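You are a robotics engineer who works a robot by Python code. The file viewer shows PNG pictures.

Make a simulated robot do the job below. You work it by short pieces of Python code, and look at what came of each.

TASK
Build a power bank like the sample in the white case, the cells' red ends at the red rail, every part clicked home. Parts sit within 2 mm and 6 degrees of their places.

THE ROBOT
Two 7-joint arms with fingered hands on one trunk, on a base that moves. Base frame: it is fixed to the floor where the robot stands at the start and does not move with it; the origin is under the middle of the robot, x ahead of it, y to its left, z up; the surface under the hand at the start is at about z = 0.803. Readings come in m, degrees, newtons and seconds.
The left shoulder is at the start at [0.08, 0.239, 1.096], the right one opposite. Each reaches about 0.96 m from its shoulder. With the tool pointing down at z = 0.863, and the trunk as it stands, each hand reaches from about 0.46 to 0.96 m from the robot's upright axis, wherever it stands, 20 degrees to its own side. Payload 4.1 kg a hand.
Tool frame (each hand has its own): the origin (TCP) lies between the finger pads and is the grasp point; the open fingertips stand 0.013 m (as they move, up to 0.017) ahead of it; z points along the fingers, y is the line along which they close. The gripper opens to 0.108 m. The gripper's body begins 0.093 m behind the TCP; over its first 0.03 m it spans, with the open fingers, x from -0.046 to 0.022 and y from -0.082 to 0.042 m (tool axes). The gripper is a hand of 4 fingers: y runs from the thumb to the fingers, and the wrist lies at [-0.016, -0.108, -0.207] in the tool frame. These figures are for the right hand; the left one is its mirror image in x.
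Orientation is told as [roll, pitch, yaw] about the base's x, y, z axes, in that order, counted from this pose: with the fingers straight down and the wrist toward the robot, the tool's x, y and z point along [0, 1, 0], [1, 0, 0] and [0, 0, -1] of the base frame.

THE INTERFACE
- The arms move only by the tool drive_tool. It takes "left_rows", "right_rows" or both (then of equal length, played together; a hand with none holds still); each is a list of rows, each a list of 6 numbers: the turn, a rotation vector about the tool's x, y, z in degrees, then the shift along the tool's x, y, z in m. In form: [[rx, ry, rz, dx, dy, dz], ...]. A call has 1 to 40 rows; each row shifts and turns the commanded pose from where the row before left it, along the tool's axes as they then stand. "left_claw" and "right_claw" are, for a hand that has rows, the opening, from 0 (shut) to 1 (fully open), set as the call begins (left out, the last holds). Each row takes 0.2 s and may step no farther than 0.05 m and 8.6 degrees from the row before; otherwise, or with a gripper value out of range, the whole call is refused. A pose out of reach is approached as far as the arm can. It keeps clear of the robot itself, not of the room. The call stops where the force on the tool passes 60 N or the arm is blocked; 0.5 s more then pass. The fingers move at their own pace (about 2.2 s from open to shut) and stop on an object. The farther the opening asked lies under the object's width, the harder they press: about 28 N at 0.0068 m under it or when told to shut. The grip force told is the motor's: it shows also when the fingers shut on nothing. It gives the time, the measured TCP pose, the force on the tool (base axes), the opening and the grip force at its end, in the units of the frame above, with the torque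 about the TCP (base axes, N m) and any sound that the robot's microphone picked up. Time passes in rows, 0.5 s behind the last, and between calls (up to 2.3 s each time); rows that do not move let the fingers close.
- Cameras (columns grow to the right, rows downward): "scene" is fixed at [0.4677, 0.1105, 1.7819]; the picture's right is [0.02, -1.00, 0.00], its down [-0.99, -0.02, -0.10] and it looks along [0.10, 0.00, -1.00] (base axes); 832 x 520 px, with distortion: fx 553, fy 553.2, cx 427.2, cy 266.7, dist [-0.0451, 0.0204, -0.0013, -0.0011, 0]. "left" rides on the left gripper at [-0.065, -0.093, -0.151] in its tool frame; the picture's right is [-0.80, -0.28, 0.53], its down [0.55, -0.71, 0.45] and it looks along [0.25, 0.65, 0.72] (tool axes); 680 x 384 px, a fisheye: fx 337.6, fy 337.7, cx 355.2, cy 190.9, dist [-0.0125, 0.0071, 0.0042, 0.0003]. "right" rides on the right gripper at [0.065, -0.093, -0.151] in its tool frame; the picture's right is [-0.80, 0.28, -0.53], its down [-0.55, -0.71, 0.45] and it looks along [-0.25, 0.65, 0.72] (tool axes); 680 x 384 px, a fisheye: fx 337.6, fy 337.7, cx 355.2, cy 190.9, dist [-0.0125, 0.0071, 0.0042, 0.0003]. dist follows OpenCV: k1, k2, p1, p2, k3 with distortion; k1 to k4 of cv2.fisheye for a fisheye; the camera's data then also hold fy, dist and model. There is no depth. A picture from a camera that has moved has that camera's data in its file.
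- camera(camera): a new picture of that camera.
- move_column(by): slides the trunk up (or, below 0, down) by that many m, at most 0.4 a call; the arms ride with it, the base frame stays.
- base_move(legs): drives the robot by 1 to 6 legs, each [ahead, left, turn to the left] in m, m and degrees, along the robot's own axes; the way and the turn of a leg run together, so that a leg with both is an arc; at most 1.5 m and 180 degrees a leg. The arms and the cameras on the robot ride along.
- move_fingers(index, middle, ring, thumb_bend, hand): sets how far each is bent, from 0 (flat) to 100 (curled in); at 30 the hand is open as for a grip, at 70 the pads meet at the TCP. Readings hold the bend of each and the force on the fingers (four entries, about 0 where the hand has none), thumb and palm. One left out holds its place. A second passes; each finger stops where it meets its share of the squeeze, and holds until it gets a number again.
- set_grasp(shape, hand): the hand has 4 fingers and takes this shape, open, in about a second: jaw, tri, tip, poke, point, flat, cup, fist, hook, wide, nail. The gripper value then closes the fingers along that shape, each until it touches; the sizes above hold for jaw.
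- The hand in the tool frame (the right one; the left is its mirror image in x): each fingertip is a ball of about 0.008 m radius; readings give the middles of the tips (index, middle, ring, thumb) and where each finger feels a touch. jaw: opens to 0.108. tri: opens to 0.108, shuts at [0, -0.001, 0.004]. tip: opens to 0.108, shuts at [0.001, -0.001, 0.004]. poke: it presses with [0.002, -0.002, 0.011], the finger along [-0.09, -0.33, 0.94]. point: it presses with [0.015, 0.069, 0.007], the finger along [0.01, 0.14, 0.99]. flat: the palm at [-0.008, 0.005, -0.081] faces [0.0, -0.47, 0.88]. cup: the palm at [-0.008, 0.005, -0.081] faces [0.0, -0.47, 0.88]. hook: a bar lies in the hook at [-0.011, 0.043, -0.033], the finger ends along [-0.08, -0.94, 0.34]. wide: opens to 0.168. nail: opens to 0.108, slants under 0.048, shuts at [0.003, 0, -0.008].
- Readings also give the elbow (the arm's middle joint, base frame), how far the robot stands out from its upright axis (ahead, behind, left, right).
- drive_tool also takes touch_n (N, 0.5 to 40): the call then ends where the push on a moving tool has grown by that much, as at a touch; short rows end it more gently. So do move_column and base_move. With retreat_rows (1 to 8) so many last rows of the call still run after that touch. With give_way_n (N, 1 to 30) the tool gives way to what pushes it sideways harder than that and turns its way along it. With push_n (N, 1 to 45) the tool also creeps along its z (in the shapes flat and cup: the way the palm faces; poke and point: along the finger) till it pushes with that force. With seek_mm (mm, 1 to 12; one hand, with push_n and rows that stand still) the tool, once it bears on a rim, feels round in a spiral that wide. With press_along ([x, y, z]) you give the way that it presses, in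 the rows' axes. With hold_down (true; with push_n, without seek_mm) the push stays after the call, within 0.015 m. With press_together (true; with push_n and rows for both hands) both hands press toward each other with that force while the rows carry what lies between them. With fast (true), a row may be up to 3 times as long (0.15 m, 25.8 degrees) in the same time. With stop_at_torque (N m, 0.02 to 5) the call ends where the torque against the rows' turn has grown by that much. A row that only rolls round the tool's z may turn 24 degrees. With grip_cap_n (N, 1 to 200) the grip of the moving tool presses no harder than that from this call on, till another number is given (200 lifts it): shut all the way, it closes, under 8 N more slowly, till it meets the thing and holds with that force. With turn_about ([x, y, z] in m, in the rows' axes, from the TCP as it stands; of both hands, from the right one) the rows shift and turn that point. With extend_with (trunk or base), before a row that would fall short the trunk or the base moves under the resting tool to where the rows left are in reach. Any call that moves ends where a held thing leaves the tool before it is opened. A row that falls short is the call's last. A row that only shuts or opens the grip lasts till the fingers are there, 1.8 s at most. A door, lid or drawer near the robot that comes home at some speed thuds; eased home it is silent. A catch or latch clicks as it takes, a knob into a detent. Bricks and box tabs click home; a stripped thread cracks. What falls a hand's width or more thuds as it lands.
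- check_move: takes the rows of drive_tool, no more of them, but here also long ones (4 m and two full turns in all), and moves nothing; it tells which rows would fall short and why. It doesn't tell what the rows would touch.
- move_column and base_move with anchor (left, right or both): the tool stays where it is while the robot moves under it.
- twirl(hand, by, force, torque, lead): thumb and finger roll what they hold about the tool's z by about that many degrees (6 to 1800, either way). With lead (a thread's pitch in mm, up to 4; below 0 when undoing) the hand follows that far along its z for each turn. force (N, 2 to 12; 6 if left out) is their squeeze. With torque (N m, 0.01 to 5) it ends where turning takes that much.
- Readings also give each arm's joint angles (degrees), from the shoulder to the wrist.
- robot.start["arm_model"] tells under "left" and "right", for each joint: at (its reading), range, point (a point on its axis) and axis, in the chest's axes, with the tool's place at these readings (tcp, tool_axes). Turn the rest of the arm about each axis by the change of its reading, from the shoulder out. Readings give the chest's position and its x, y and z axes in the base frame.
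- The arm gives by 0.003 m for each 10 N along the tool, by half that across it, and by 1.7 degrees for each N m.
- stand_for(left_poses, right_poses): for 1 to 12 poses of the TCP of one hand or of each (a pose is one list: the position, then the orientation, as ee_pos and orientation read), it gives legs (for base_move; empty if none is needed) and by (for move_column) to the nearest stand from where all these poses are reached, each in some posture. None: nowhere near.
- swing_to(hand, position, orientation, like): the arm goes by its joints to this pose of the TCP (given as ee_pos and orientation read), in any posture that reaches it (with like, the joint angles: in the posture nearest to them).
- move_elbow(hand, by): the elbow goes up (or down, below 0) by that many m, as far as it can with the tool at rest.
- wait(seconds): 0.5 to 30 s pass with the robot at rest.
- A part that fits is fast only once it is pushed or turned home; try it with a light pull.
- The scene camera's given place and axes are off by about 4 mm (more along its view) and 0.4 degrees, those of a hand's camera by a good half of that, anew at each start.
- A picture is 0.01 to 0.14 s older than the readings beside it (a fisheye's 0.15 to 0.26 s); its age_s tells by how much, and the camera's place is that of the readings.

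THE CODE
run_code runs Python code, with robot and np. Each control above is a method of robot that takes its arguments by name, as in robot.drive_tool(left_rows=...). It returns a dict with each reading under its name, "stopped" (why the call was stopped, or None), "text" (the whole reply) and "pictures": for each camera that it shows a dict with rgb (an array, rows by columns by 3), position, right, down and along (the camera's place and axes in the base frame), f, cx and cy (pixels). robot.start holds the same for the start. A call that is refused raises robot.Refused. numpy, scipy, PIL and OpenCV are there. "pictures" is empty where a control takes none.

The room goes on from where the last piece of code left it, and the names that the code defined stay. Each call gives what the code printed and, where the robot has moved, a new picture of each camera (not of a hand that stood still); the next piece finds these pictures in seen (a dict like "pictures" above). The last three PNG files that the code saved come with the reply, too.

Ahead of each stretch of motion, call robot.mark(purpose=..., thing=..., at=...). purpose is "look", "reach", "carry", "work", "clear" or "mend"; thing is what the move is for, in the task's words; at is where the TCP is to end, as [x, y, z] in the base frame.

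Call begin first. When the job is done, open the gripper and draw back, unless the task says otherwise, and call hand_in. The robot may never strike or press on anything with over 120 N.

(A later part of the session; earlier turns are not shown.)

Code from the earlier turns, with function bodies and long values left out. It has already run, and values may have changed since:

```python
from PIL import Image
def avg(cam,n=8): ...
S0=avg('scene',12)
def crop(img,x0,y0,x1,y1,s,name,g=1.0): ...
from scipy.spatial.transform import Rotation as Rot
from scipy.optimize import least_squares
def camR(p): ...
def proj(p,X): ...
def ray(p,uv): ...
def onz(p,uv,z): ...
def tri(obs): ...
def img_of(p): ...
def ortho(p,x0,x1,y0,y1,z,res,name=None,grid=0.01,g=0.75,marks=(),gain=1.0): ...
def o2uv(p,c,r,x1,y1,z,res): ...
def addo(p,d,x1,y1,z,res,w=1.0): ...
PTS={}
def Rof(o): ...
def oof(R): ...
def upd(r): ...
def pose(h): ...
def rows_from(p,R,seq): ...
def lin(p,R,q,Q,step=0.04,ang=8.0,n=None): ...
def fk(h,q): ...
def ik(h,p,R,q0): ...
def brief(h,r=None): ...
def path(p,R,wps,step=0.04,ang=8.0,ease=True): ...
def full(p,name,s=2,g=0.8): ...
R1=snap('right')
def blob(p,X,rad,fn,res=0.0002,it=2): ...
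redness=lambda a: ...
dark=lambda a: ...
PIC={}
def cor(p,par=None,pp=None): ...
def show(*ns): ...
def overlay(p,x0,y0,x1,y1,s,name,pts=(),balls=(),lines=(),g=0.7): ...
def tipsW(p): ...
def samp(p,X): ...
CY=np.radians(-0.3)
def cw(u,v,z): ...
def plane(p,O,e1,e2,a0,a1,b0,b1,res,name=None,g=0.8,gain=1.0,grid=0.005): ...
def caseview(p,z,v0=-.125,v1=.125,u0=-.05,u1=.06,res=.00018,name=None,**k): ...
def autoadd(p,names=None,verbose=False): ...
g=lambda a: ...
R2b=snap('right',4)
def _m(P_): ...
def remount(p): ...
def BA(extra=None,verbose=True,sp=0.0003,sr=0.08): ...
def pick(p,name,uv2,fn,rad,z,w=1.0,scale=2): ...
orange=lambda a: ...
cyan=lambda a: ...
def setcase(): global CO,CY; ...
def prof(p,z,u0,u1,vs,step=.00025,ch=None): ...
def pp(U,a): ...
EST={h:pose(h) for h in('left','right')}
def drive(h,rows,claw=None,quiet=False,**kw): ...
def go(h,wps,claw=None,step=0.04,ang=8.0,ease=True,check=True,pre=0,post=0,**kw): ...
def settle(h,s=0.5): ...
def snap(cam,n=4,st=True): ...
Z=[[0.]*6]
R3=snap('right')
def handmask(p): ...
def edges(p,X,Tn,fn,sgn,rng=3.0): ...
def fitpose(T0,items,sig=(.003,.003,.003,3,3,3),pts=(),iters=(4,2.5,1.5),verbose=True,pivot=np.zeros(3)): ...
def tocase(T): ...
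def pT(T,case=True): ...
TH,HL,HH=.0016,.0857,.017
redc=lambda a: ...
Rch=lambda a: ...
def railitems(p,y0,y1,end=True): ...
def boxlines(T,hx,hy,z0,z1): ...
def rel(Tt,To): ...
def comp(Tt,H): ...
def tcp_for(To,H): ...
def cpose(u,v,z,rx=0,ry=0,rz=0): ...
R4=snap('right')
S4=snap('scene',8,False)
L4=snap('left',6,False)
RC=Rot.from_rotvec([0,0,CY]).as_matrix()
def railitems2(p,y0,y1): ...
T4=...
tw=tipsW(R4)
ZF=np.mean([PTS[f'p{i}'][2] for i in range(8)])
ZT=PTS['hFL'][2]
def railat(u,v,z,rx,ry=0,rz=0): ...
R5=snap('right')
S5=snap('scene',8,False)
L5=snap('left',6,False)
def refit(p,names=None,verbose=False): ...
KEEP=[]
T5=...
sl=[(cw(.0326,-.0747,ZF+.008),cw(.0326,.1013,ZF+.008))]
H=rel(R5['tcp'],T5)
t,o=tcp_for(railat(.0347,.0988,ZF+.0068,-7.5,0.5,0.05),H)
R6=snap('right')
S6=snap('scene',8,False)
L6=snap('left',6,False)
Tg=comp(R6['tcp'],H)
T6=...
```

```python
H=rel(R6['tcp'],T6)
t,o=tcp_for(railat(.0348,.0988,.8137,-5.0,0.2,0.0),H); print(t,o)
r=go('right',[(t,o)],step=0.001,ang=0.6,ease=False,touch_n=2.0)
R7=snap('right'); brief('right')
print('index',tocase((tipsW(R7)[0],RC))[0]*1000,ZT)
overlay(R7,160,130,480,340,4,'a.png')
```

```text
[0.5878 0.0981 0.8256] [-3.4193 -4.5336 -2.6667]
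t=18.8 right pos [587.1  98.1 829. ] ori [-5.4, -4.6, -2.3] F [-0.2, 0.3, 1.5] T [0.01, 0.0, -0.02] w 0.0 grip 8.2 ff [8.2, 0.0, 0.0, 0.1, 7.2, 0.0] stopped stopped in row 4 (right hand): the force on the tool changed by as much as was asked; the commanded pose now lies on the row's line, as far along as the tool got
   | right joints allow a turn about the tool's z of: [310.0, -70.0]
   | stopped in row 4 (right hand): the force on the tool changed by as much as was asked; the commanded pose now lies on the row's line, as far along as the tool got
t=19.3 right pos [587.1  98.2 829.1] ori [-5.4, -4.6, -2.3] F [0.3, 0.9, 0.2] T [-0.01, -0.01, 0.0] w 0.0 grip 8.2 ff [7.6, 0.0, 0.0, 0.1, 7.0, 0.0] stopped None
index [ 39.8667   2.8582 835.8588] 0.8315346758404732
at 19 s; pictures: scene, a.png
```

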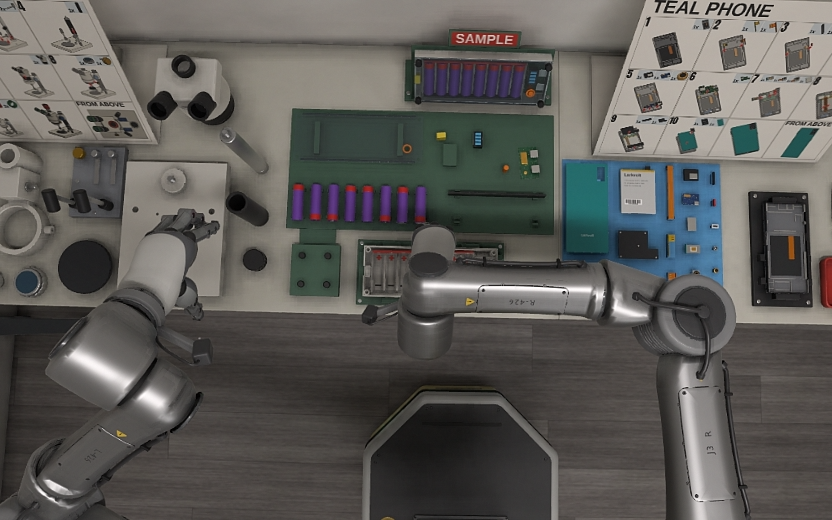

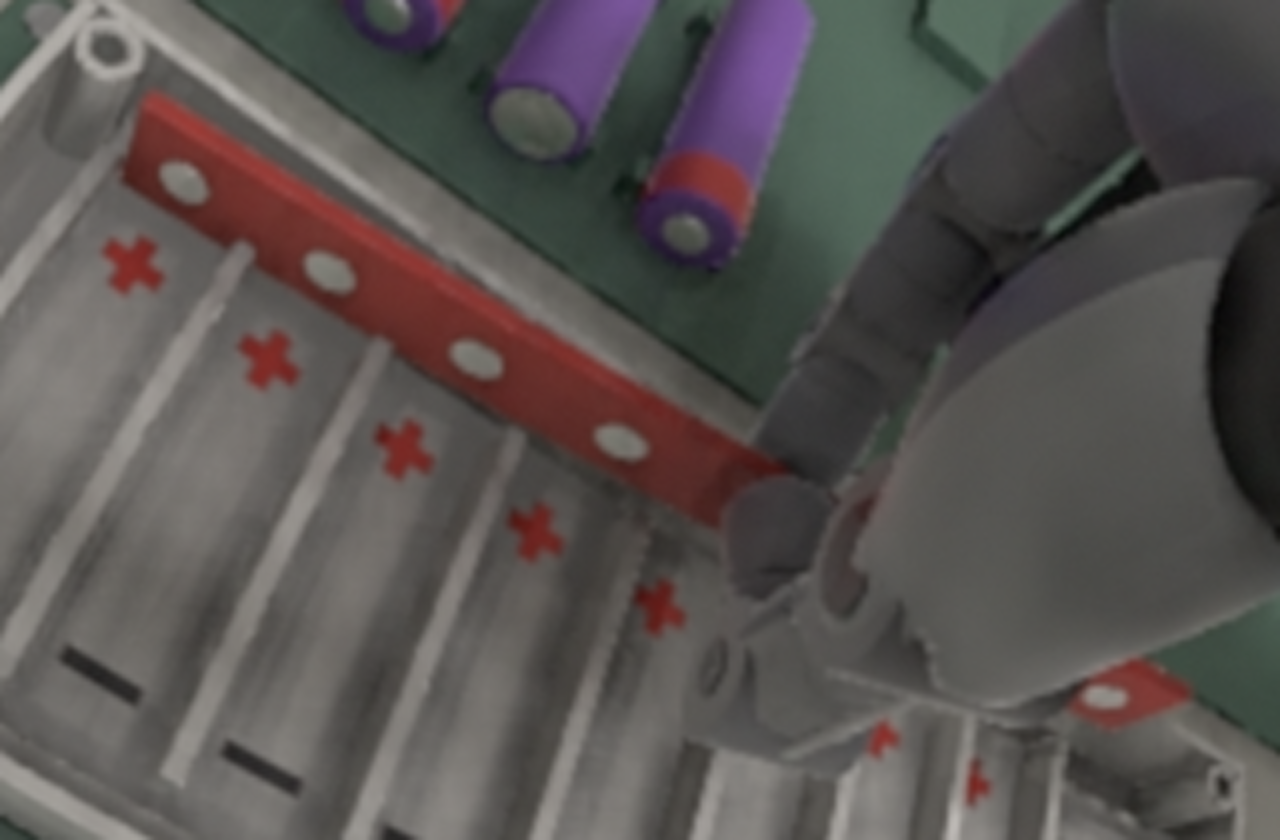

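```python
t,R=EST['right']
r=go('right',[(t+[.0006,0,.0003],oof(R))],step=0.002,post=1)
r=drive('right',Z*2,claw=0.05)
R8=snap('right'); brief('right'); print(R8['tips'])
overlay(R8,160,130,480,340,4,'a.png')
```

```text
t=20.2 right pos [587.1  98.1 829.1] ori [-5.4, -4.6, -2.3] F [0.2, -0.4, 0.2] T [0.03, 0.02, -0.03] w 0.0 grip 7.7 ff [7.6, 0.0, 0.0, 0.1, 6.8, 0.1] stopped None
   | right joints allow a turn about the tool's z of: [310.0, -60.0]
t=21.3 right pos [587.2  98.1 829.2] ori [-5.4, -4.6, -2.3] F [-0.9, -0.4, 0.4] T [0.02, -0.04, 0.0] w 0.006 grip 0.1 ff [0.4, 0.0, 0.1, 0.1, 0.0, 0.1] stopped None
   | right joints allow a turn about the tool's z of: [310.0, -60.0]
t=21.8 right pos [587.2  97.2 830.4] ori [-5.4, -4.7, -2.4] F [0.0, 0.4, 1.9] T [-0.03, -0.02, 0.01] w 0.0038 grip 0.1 ff [1.9, 0.0, 0.0, 0.1, 0.0, 0.1] stopped None
[[ 0.0038  0.0103 -0.0076]
 [-0.0091 -0.0025 -0.0631]
 [-0.0272 -0.0051 -0.0709]
 [ 0.002  -0.0115 -0.009 ]]
at 22 s; pictures: scene, right, a.png
```

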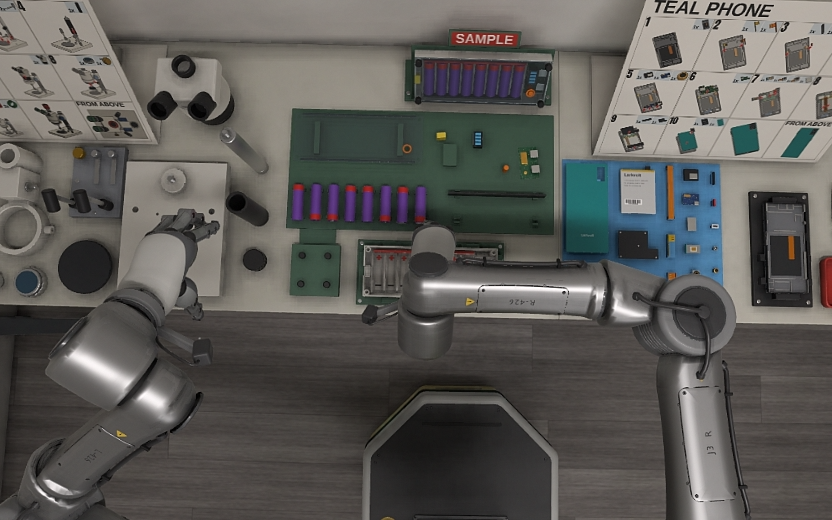

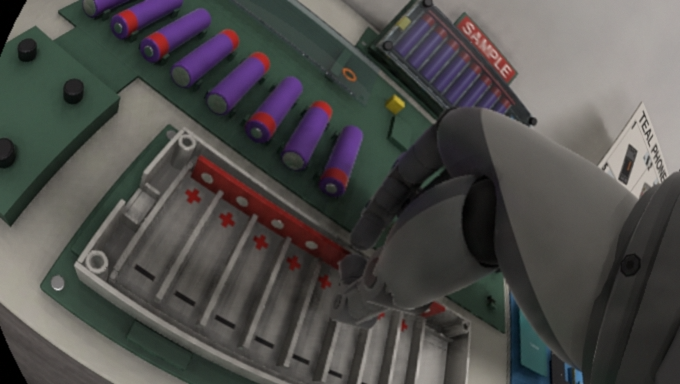

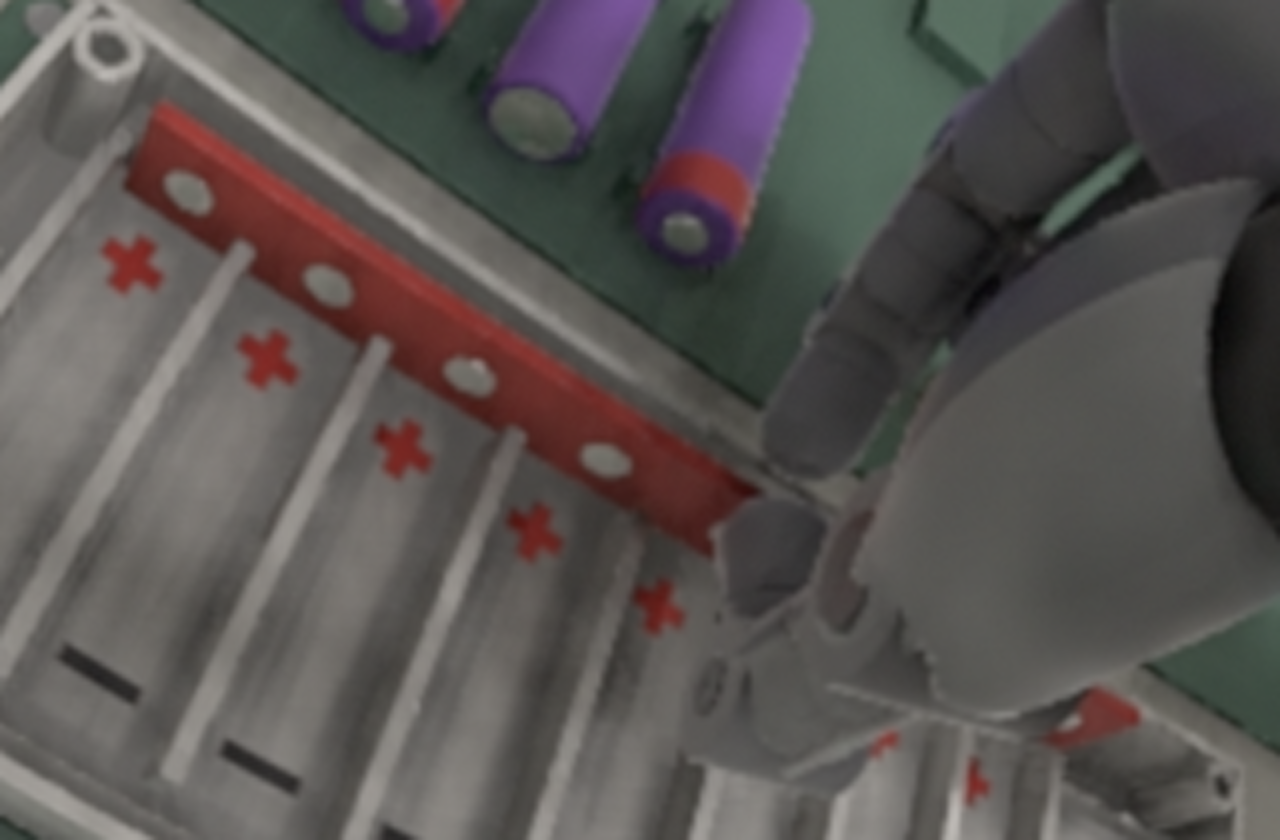

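```python
S8=snap('scene',8,False); L8=snap('left',6,False)
MK=['p0','p1','p2','p3','p4','m0','m1','m2','m3','m4','m5','hFL','hNL']; MKL=['p0','p1','p2','m0','m1','hFL','hNL']
refit(R8,MK); refit(L8,MKL)
def railitems3(p,y0,y1): return [(p,(TH,y0,HH),(TH,y1,HH),(1,0,1),redc,-1),(p,(-TH,y0,HH),(-TH,y1,HH),(1,0,1),Rch,1)]
T8=fitpose(railat(.0348,.0988,.8128,-4.5),railitems(R8,.003,.083)+railitems2(S8,.02,.082)[:1]+railitems2(L8,.0,.08)[:1]+[(R8,(TH,-.084,HH),(TH,-.076,HH),(1,0,1),redc,-1)],sig=(.0005,.001,.002,2,3,.4),iters=(6,4,3,2,1.5)); pT(T8)
for y in (HL,0,-HL): print(tocase((T8[0]+T8[1]@[0,y,0],T8[1]))[0]*1000)
overlay(R8,160,130,480,340,4,'a.png',lines=boxlines(T8,TH,HL,0,HH))
overlay(S8,355,225,510,275,9,'b.png')
plane(R8,cw(.0332,0,0),cw(0,-1,0)-cw(0,0,0),(0,0,1),-.11,.02,.80,.85,.0001,'c.png')
```

```text
refit 13 [-0.02 -0.01  0.06] [ 0.56  0.99 -0.25] rms 0.31
  refit 7 [ 0.03  0.01 -0.06] [-0.1  -0.08 -0.08] rms 0.13
  resid ['53:-0.00/0.05', '47:0.02/0.18', '48:-0.03/0.14', '8:0.01/0.08', '41:-0.16/0.10', '53:0.15/0.11', '5:0.04/0.08']
  uvz [ 35.22  12.63 817.34] rot [-3.37  0.91 -0.45]
[ 35.8127  98.1774 812.3057]
[ 35.2202  12.6273 817.3374]
[ 34.6277 -72.9228 822.369 ]
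at 22 s; pictures: a.png, b.png, c.png
```

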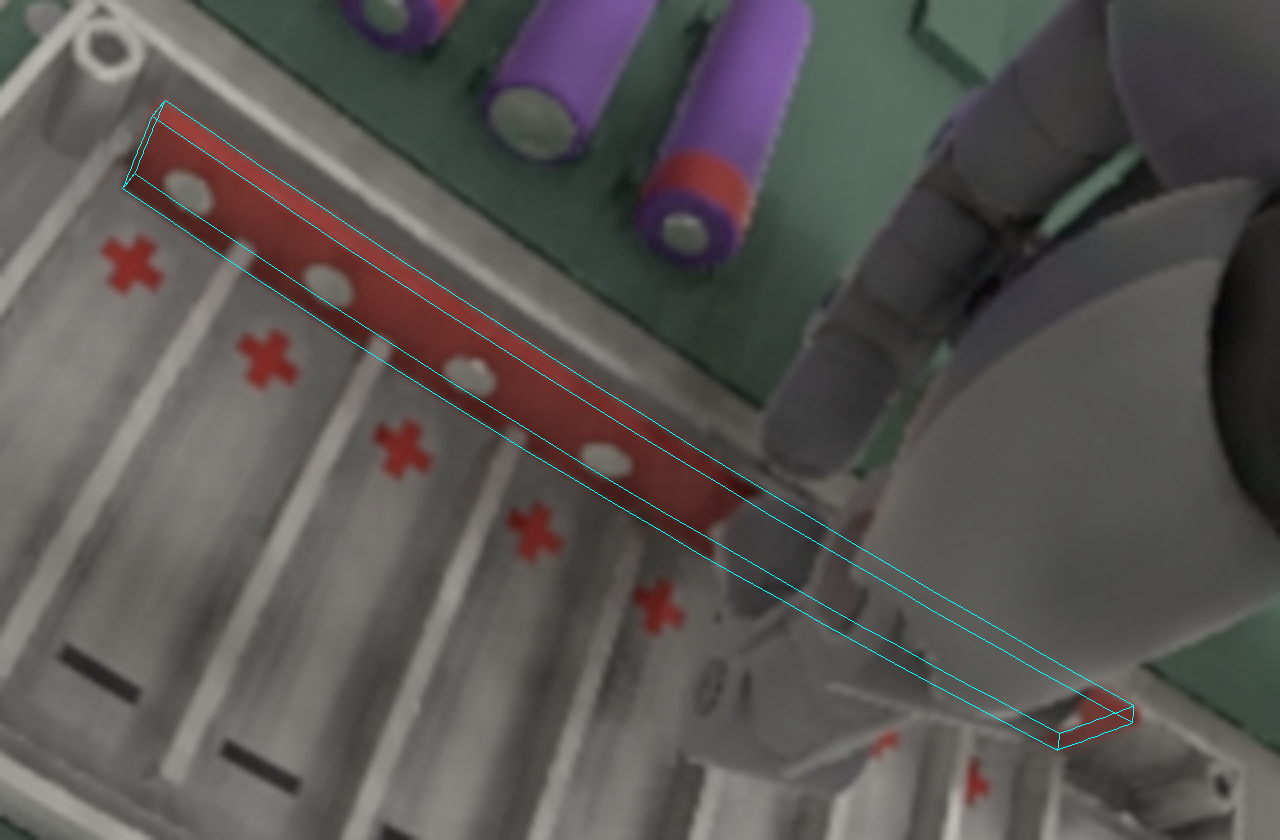

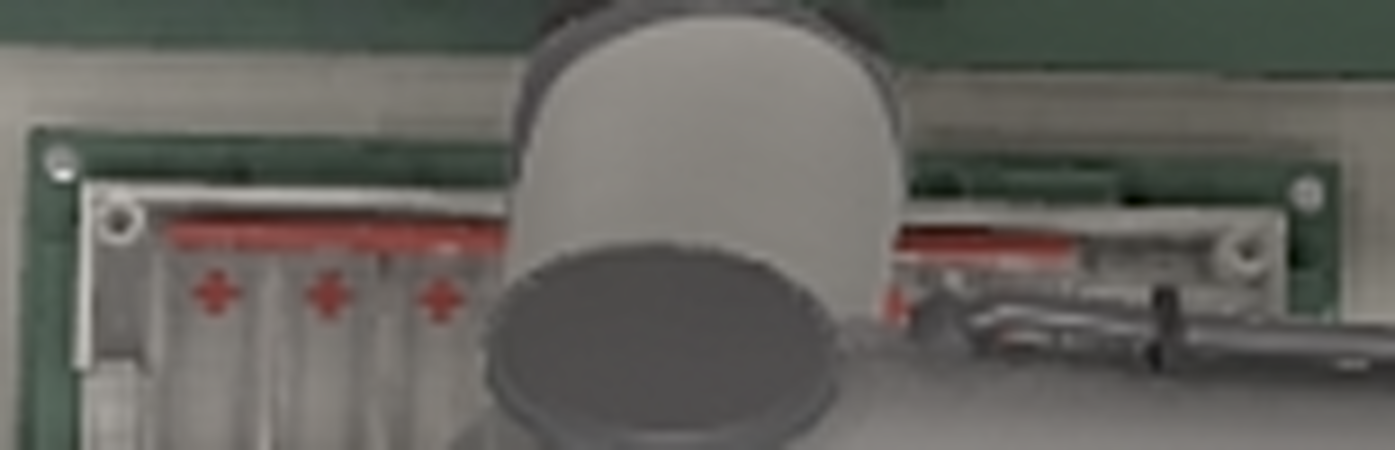

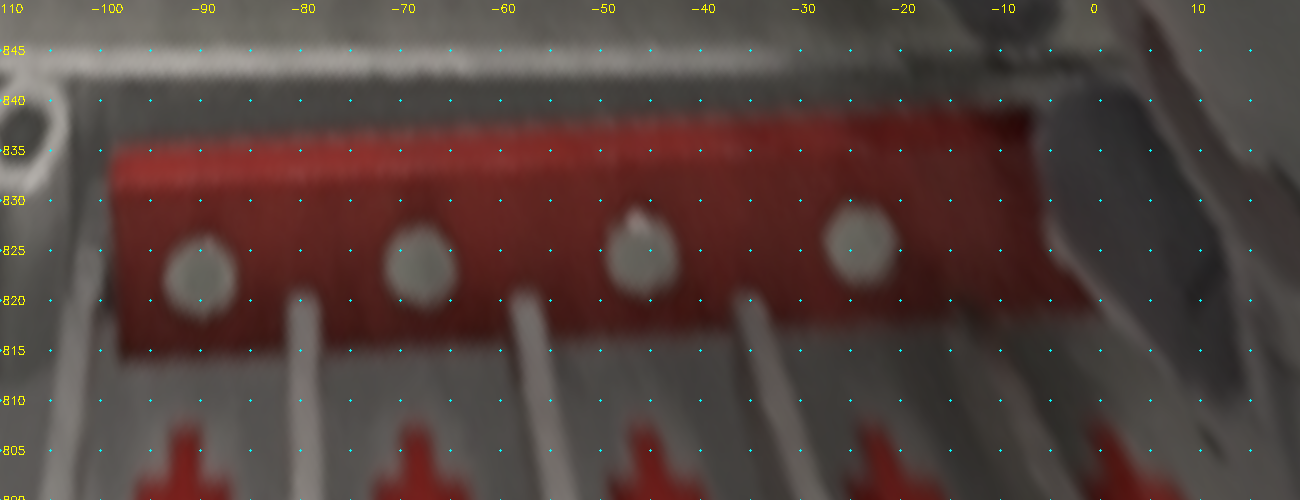

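```python
tw=tipsW(R8); print([tocase((x,RC))[0]*1000 for x in tw[[0,3]]])
t,R=EST['right']; o=oof(R)
robot.mark(purpose='work',thing='red rail',at=[float(a) for a in t+[.005,-.02,.002]])
r=go('right',[(t+[0,-.005,.002],o),(t+[.0,-.022,.002],o)],step=0.01)
r=go('right',[(t+[.0065,-.022,.0012],o)],step=0.0013,ease=False,touch_n=1.5)
R9=snap('right'); brief('right'); tw=tipsW(R9); print([tocase((x,RC))[0]*1000 for x in tw[[0,3]]])
refit(R9,MK)
overlay(R9,120,110,480,340,4,'a.png')
plane(R9,cw(.0332,0,0),cw(0,-1,0)-cw(0,0,0),(0,0,1),-.11,.03,.80,.85,.0001,'c.png')
```

```text
[array([ 44.9311,   3.2804, 838.4284]), array([ 23.0343,   2.3211, 838.2001])]
t=23.1 right pos [587.2  75.7 830.8] ori [-5.4, -4.6, -2.3] F [-0.1, 0.1, -0.5] T [0.0, -0.02, -0.02] w 0.0043 grip 0.1 ff [0.0, 0.0, 0.0, 0.0, 0.1, 0.1] stopped None
   | right joints allow a turn about the tool's z of: [280.0, -60.0]
t=24.9 right pos [592.7  76.5 830.5] ori [-5.4, -4.6, -2.3] F [-1.7, 0.2, -0.1] T [0.01, 0.0, 0.0] w 0.0071 grip 0.1 ff [0.0, 0.0, 0.0, 0.0, 1.2, 0.1] stopped stopped in row 6 (right hand): the force on the tool changed by as much as was asked; the commanded pose now lies on the row's line, as far along as the tool got
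   | right joints allow a turn about the tool's z of: [280.0, -60.0]
   | stopped in row 6 (right hand): the force on the tool changed by as much as was asked; the commanded pose now lies on the row's line, as far along as the tool got
t=25.4 right pos [592.6  76.5 830.4] ori [-5.4, -4.6, -2.3] F [-1.7, -0.3, -0.2] T [0.01, 0.0, -0.02] w 0.0073 grip 0.1 ff [0.0, 0.0, 0.0, 0.0, 1.6, 0.1] stopped None
[array([ 51.1173, -19.0069, 838.1135]), array([ 28.3625, -18.8599, 839.0554])]
  refit 13 [0.01 0.01 0.  ] [0.11 0.02 0.91] rms 0.06
at 25 s; pictures: scene, right, a.png, c.png
```

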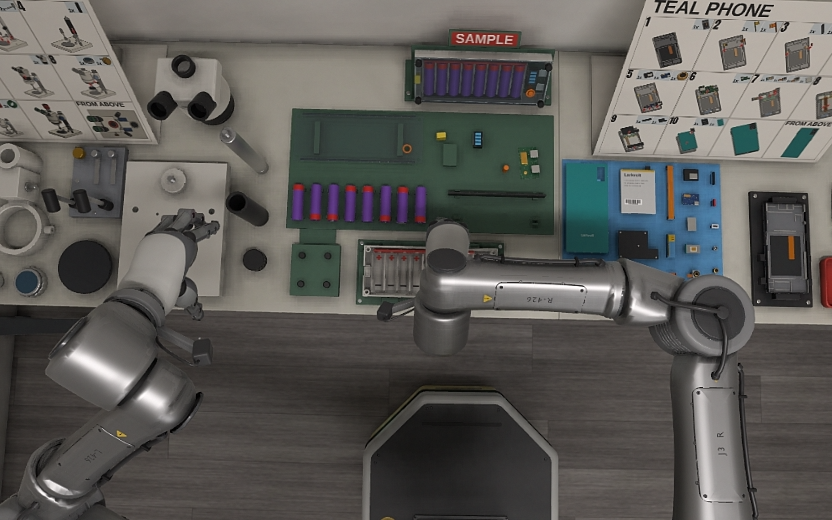

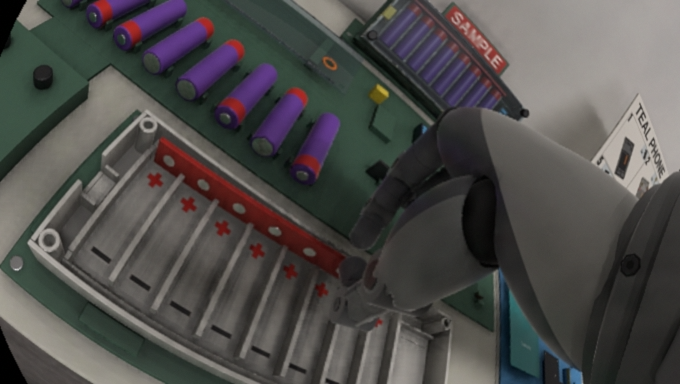

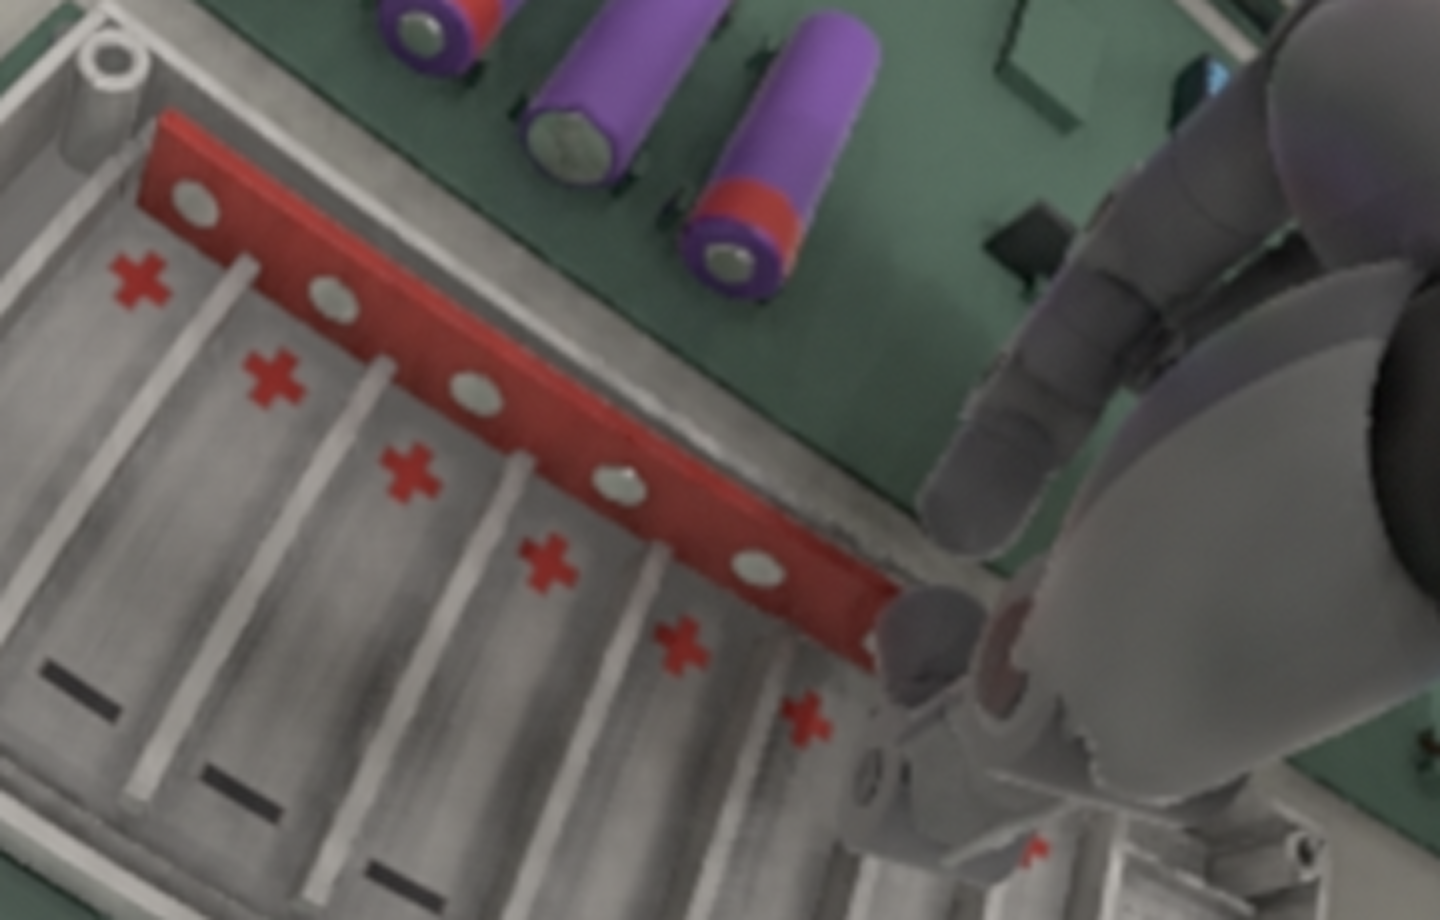

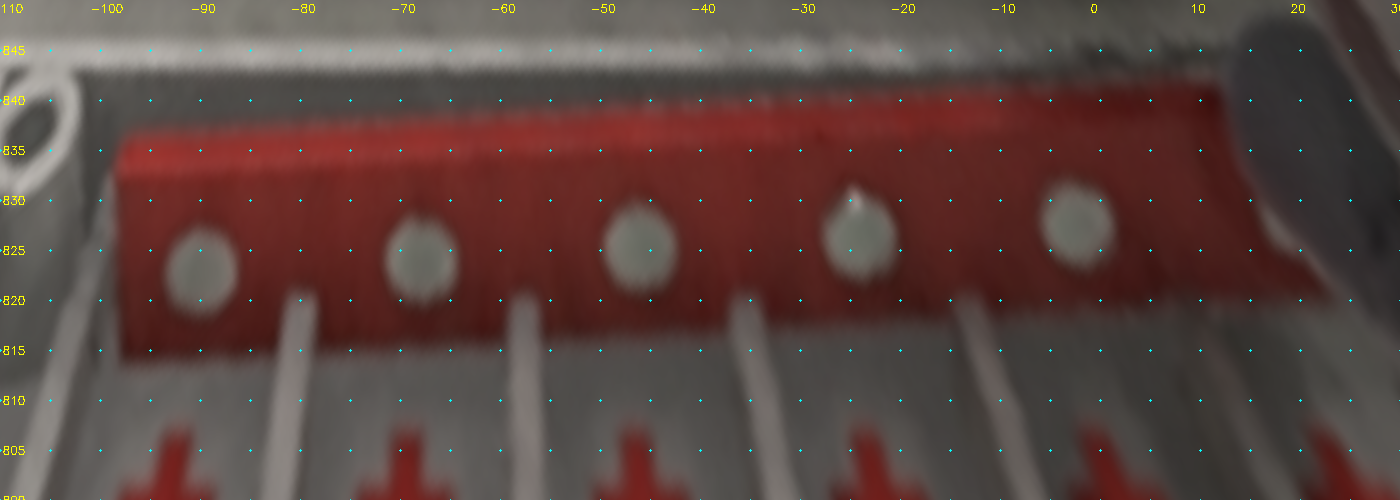

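```python
t,R=EST['right']; o=oof(R)
r=go('right',[(t+[-.0003,0,-.0038],o)],step=0.001,ease=False,touch_n=2.5)
R10=snap('right'); brief('right'); tw=tipsW(R10); print([tocase((x,RC))[0]*1000 for x in tw[[0,3]]])
refit(R10,MK)
plane(R10,cw(.0332,0,0),cw(0,-1,0)-cw(0,0,0),(0,0,1),-.11,.03,.80,.85,.0001,'c.png')
S=snap('scene',8,False); overlay(S,355,225,510,275,9,'b.png')
```

```text
t=26.6 right pos [591.9  77.3 831.8] ori [-5.4, -4.6, -2.3] F [-3.0, -0.5, 1.2] T [0.01, 0.0, 0.0] w 0.0054 grip 0.1 ff [0.0, 0.1, 0.0, 0.0, 2.9, 0.0] stopped stopped in row 4 (right hand): the force on the tool changed by as much as was asked; the commanded pose now lies on the row's line, as far along as the tool got
   | right joints allow a turn about the tool's z of: [280.0, -60.0]
   | stopped in row 4 (right hand): the force on the tool changed by as much as was asked; the commanded pose now lies on the row's line, as far along as the tool got
t=27.1 right pos [591.9  77.3 831.8] ori [-5.4, -4.6, -2.3] F [-3.2, 0.4, 2.0] T [-0.01, 0.0, -0.01] w 0.0054 grip 0.0 ff [0.1, 0.1, 0.0, 0.0, 2.9, 0.0] stopped None
[array([ 50.4094, -18.2138, 839.5135]), array([ 28.3941, -17.8281, 840.0865])]
  refit 13 [-0.02 -0.01  0.  ] [ 0.2  -0.75 -0.7 ] rms 0.07
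at 27 s; pictures: scene, c.png, b.png
```

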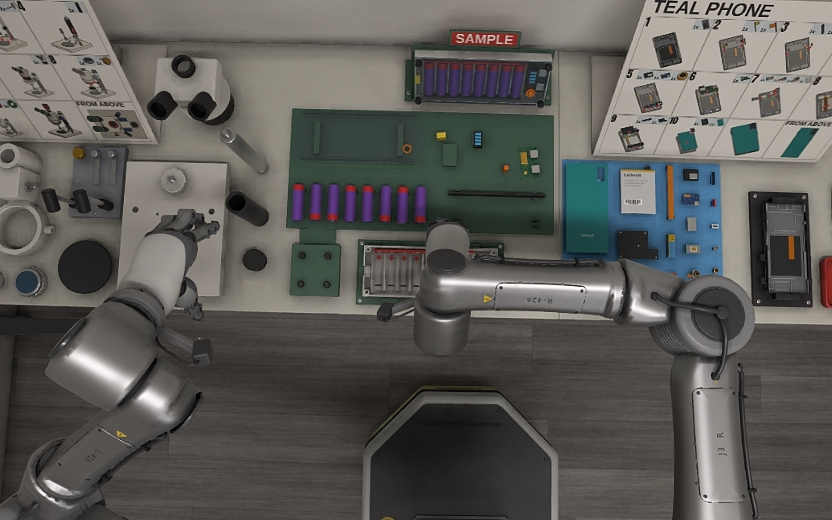

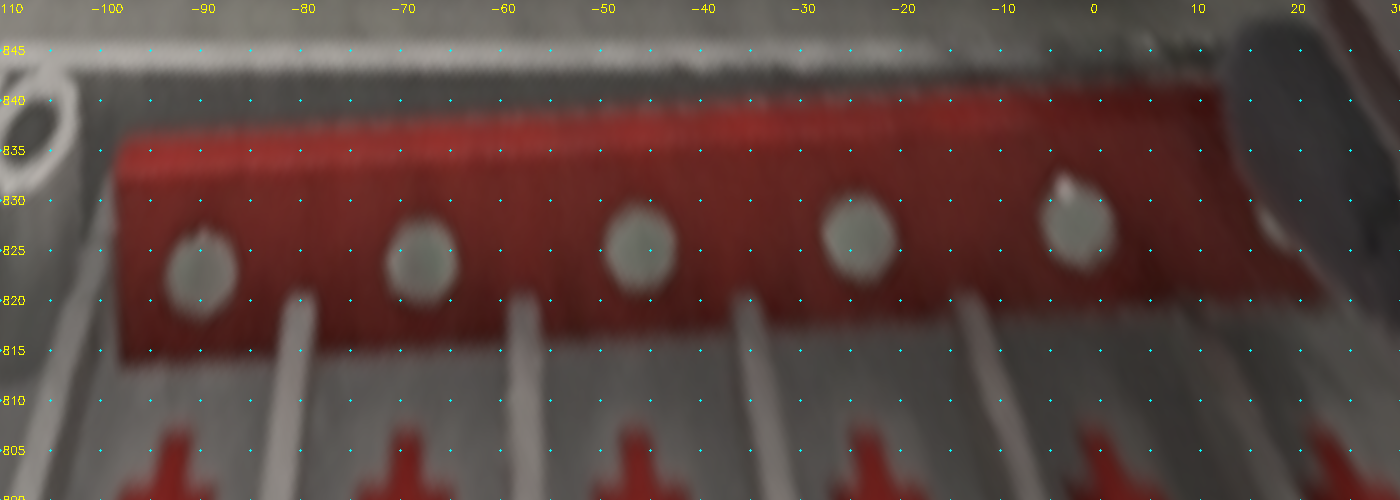

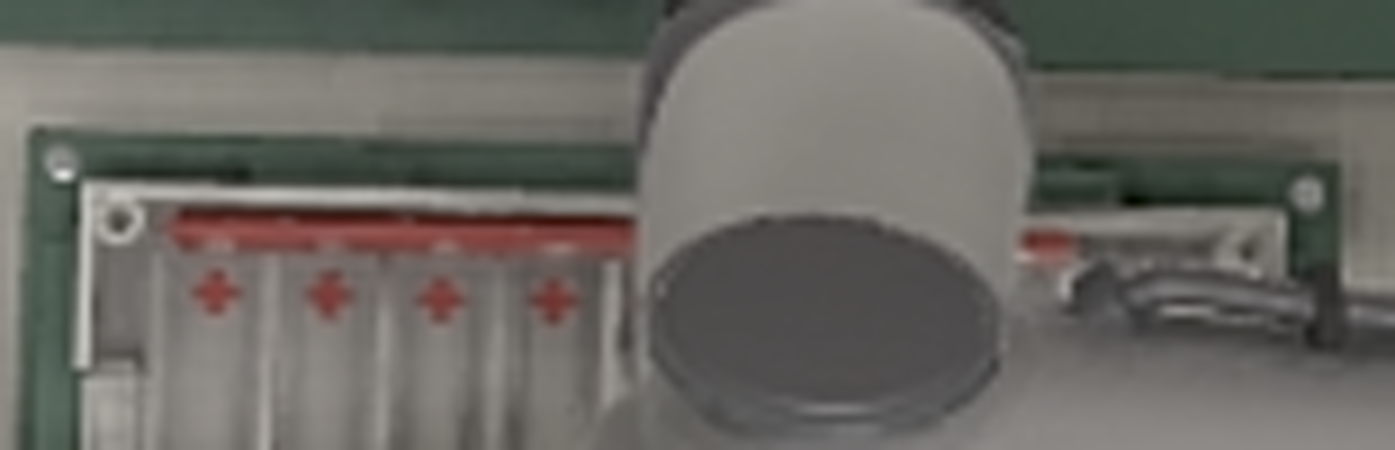

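```python
ZS=ZF+.008
a=caseview(R2b,ZS,v0=.05,v1=.09,u0=.025,u1=.048,res=.00006,g=1.2,gain=1.2,grid=.002)
b=caseview(R1,ZS,v0=-.115,v1=-.075,u0=.025,u1=.048,res=.00006,g=1.2,gain=1.4,grid=.002)
c=caseview(R3,ZS,v0=.05,v1=.09,u0=.025,u1=.048,res=.00006,g=1.2,gain=1.1,grid=.002)
d=caseview(R4,ZS,v0=-.115,v1=-.075,u0=.025,u1=.048,res=.00006,g=1.2,gain=1.4,grid=.002)
Image.fromarray(np.vstack([np.hstack([b,a]),np.hstack([d,c])])).save('a.png')
ev=cw(0,-1,0)-cw(0,0,0)
a=plane(R3,cw(.0955,0,0),ev,(0,0,1),.02,.06,.80,.83,.00006,grid=.002,g=.7); b=plane(R3,cw(.0955,0,0),ev,(0,0,1),.175,.215,.80,.83,.00006,grid=.002,g=.7)
c=plane(R8,cw(.0336,0,0),ev,(0,0,1),-.115,-.075,.81,.845,.00006,grid=.002,g=.7); d=plane(R8,cw(.0336,0,0),ev,(0,0,1),.05,.09,.81,.845,.00006,grid=.002,g=.7)
m=min(x.shape[1] for x in(a,b,c,d))
Image.fromarray(np.vstack([np.hstack([a[:,:m],b[:,:m]]),np.hstack([c[:,:m],d[:,:m]])])).save('b.png')
for P_,u,z,v0,v1 in ((S0,.098,.822,-.21,-.02),(S8,.035,.838,-.085,-.06),(S8,.0353,.830,.09,.11)):
    V=np.arange(v0,v1,.00025); a=samp(P_,cw(np.array([-.0005,0,.0005])[None,:]+u,V[:,None],z)).mean(1); rr=a[:,0]-a[:,1]; h=(np.percentile(rr,85)+rr.min())/2; i=np.where(rr>h)[0]; print(V[i[0]],V[i[-1]],V[i[-1]]-V[i[0]])
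```

```text
-0.20174999999999998 -0.02774999999999983 0.17400000000000015
-0.074 -0.059999999999999984 0.014000000000000012
0.09 0.0995 0.009500000000000008
at 27 s; pictures: a.png, b.png
```

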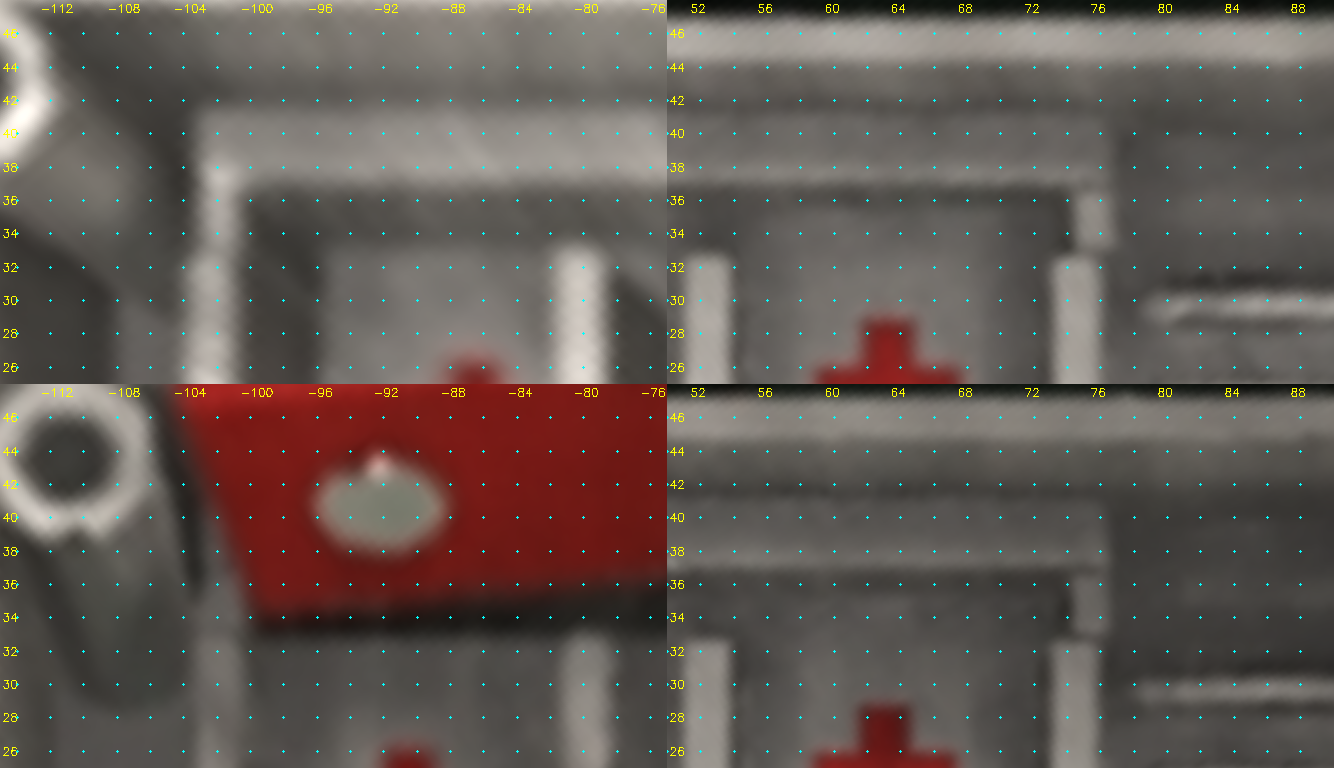

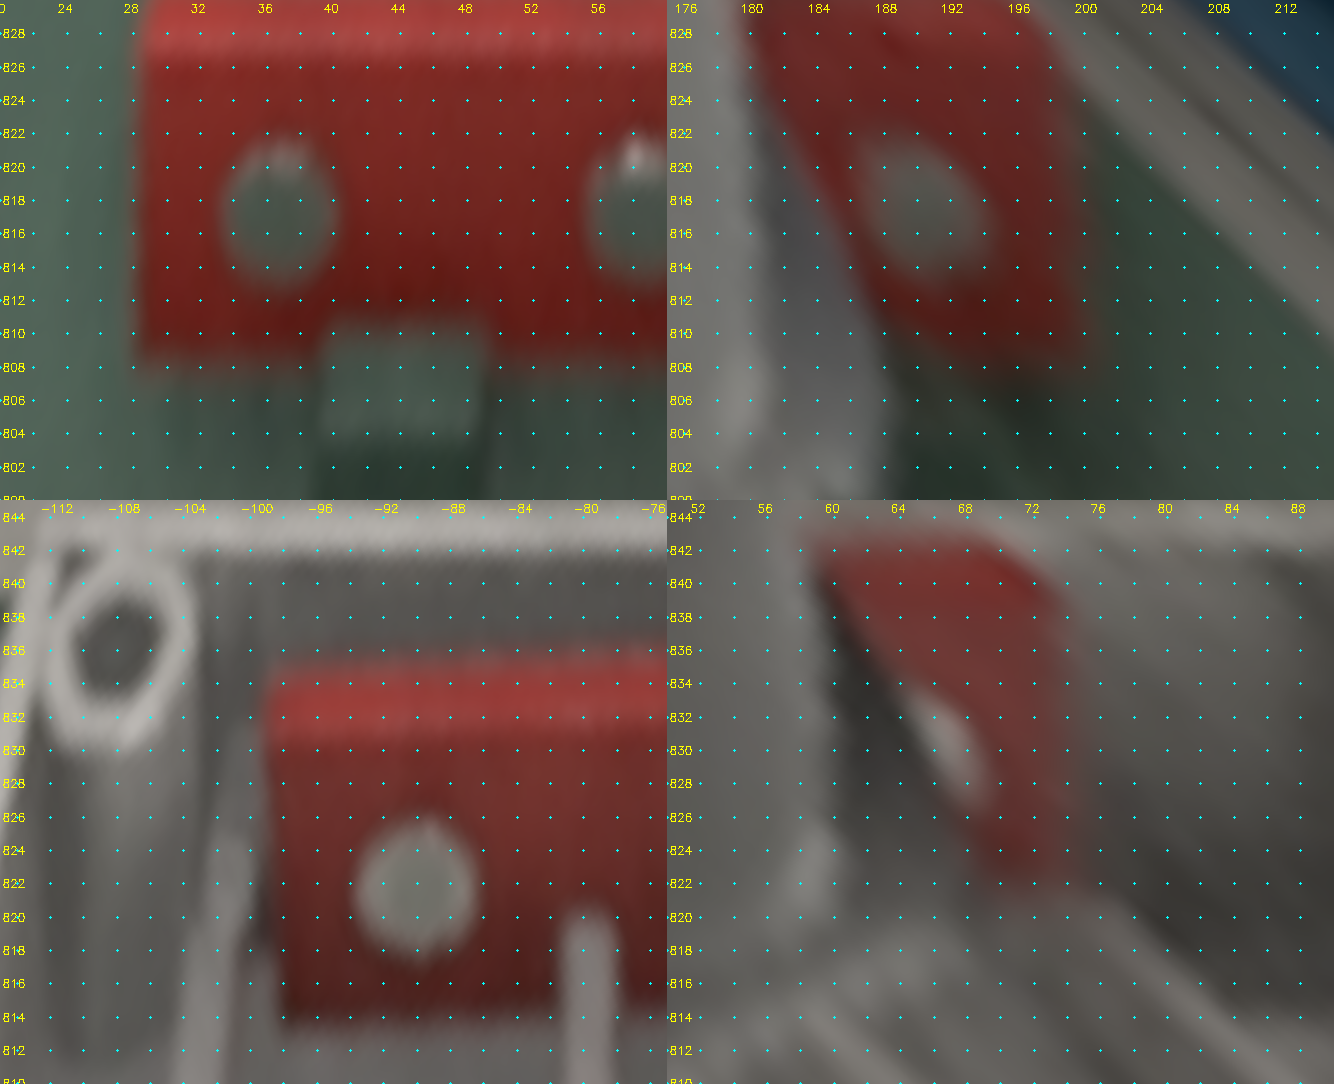

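```python
t,R=EST['right']; o=oof(R)
r=go('right',[(t+[-.0008,.0035,0],o)],step=0.001,ease=False)
R11=snap('right'); brief('right')
refit(R11,MK)
plane(R11,cw(.0332,0,0),cw(0,-1,0)-cw(0,0,0),(0,0,1),-.11,.03,.80,.85,.0001,'c.png')
```

```text
t=28.2 right pos [591.7  80.3 830.7] ori [-5.4, -4.6, -2.3] F [-1.6, -0.9, 0.7] T [0.01, -0.07, 0.01] w 0.0064 grip 0.0 ff [0.0, 0.0, 0.0, 0.0, 1.6, 0.0] stopped None
   | right joints allow a turn about the tool's z of: [280.0, -60.0]
t=28.7 right pos [591.6  80.2 830.6] ori [-5.4, -4.6, -2.3] F [-1.6, 0.1, 1.0] T [-0.02, -0.04, -0.01] w 0.0061 grip 0.1 ff [0.0, 0.0, 0.0, 0.0, 1.7, 0.0] stopped None
  refit 13 [-0.02  0.    0.02] [ 0.19 -0.13  0.03] rms 0.08
at 29 s; pictures: scene, right, c.png
```

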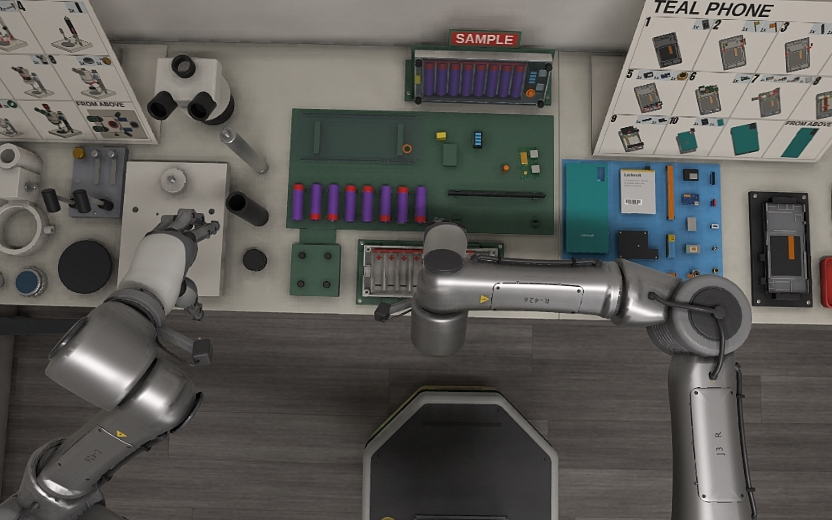

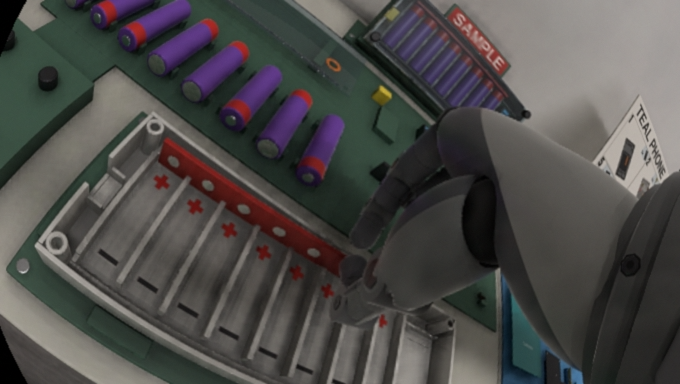

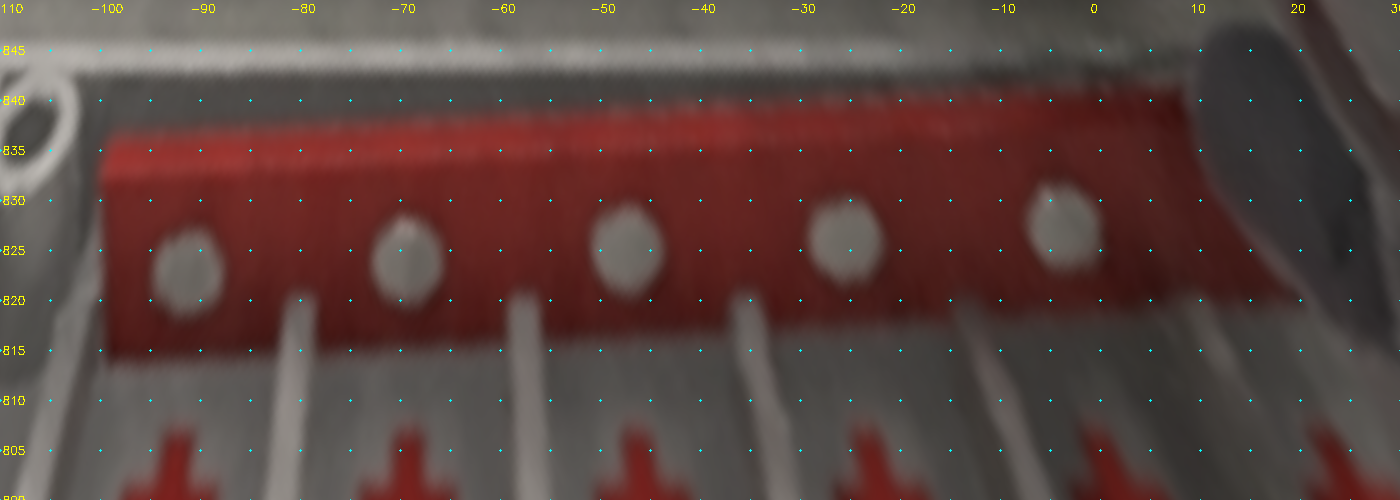

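```python
t,R=EST['right']; o=oof(R)
oP=(0,0,np.degrees(CY))
IDX=np.array([.0035,.0055,-.0078])
def at_tip(X,o,tip): return np.array(X)-Rof(o)@tip
tp=at_tip(cw(.0343,.0133,.845),oP,IDX)
robot.mark(purpose='work',thing='red rail',at=[float(a) for a in tp-[0,0,.009]])
r=go('right',[(t+[-.003,0,.002],o),(t+[-.005,.004,.010],o)],step=0.005)
r=go('right',[(tp,oP)],step=0.012,ang=3,claw=0,grip_cap_n=15)
R12=snap('right'); brief('right'); print(R12['tips'],[tocase((x,RC))[0]*1000 for x in tipsW(R12)[[0,3]]])
refit(R12,['p0','p1','p2','p3','m0','m1','m2','m3','m4','hFL','hNL'])
plane(R12,cw(.0332,0,0),cw(0,-1,0)-cw(0,0,0),(0,0,1),-.11,.03,.80,.85,.0001,'c.png')
```

```text
t=29.8 right pos [587.4  83.7 840.6] ori [-5.4, -4.6, -2.3] F [-0.3, 0.3, -0.3] T [-0.01, 0.01, -0.04] w 0.0066 grip 0.1 ff [0.1, 0.0, 0.0, 0.1, 0.0, 0.1] stopped None
   | right joints allow a turn about the tool's z of: [280.0, -60.0]
t=31.3 right pos [582.  107.2 837.4] ori [0.2, -0.3, -0.7] F [-0.1, 0.3, -0.1] T [-0.03, 0.03, -0.01] w 0.0003 grip 15.0 ff [0.0, 0.1, 0.0, 0.0, 0.0, 0.1] stopped None
   | right joints allow a turn about the tool's z of: [320.0, -60.0]
t=31.8 right pos [581.9 107.2 837.4] ori [0.2, -0.3, -0.7] F [0.5, -0.1, 0.5] T [-0.01, 0.0, 0.05] w 0.0003 grip 14.6 ff [0.0, 0.0, 0.0, 0.0, 0.0, 0.0] stopped None
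[[ 0.0028  0.0048 -0.0082]
 [-0.0086 -0.0039 -0.0633]
 [-0.028  -0.0053 -0.0703]
 [ 0.0029 -0.0051 -0.0095]] [array([ 34.4825,  11.8017, 845.6347]), array([ 24.5761,  11.9206, 846.8832])]
  refit 11 [-0.02  0.03 -0.02] [-0.35 -0.07 -0.11] rms 0.09
at 32 s; pictures: scene, right, c.png
```

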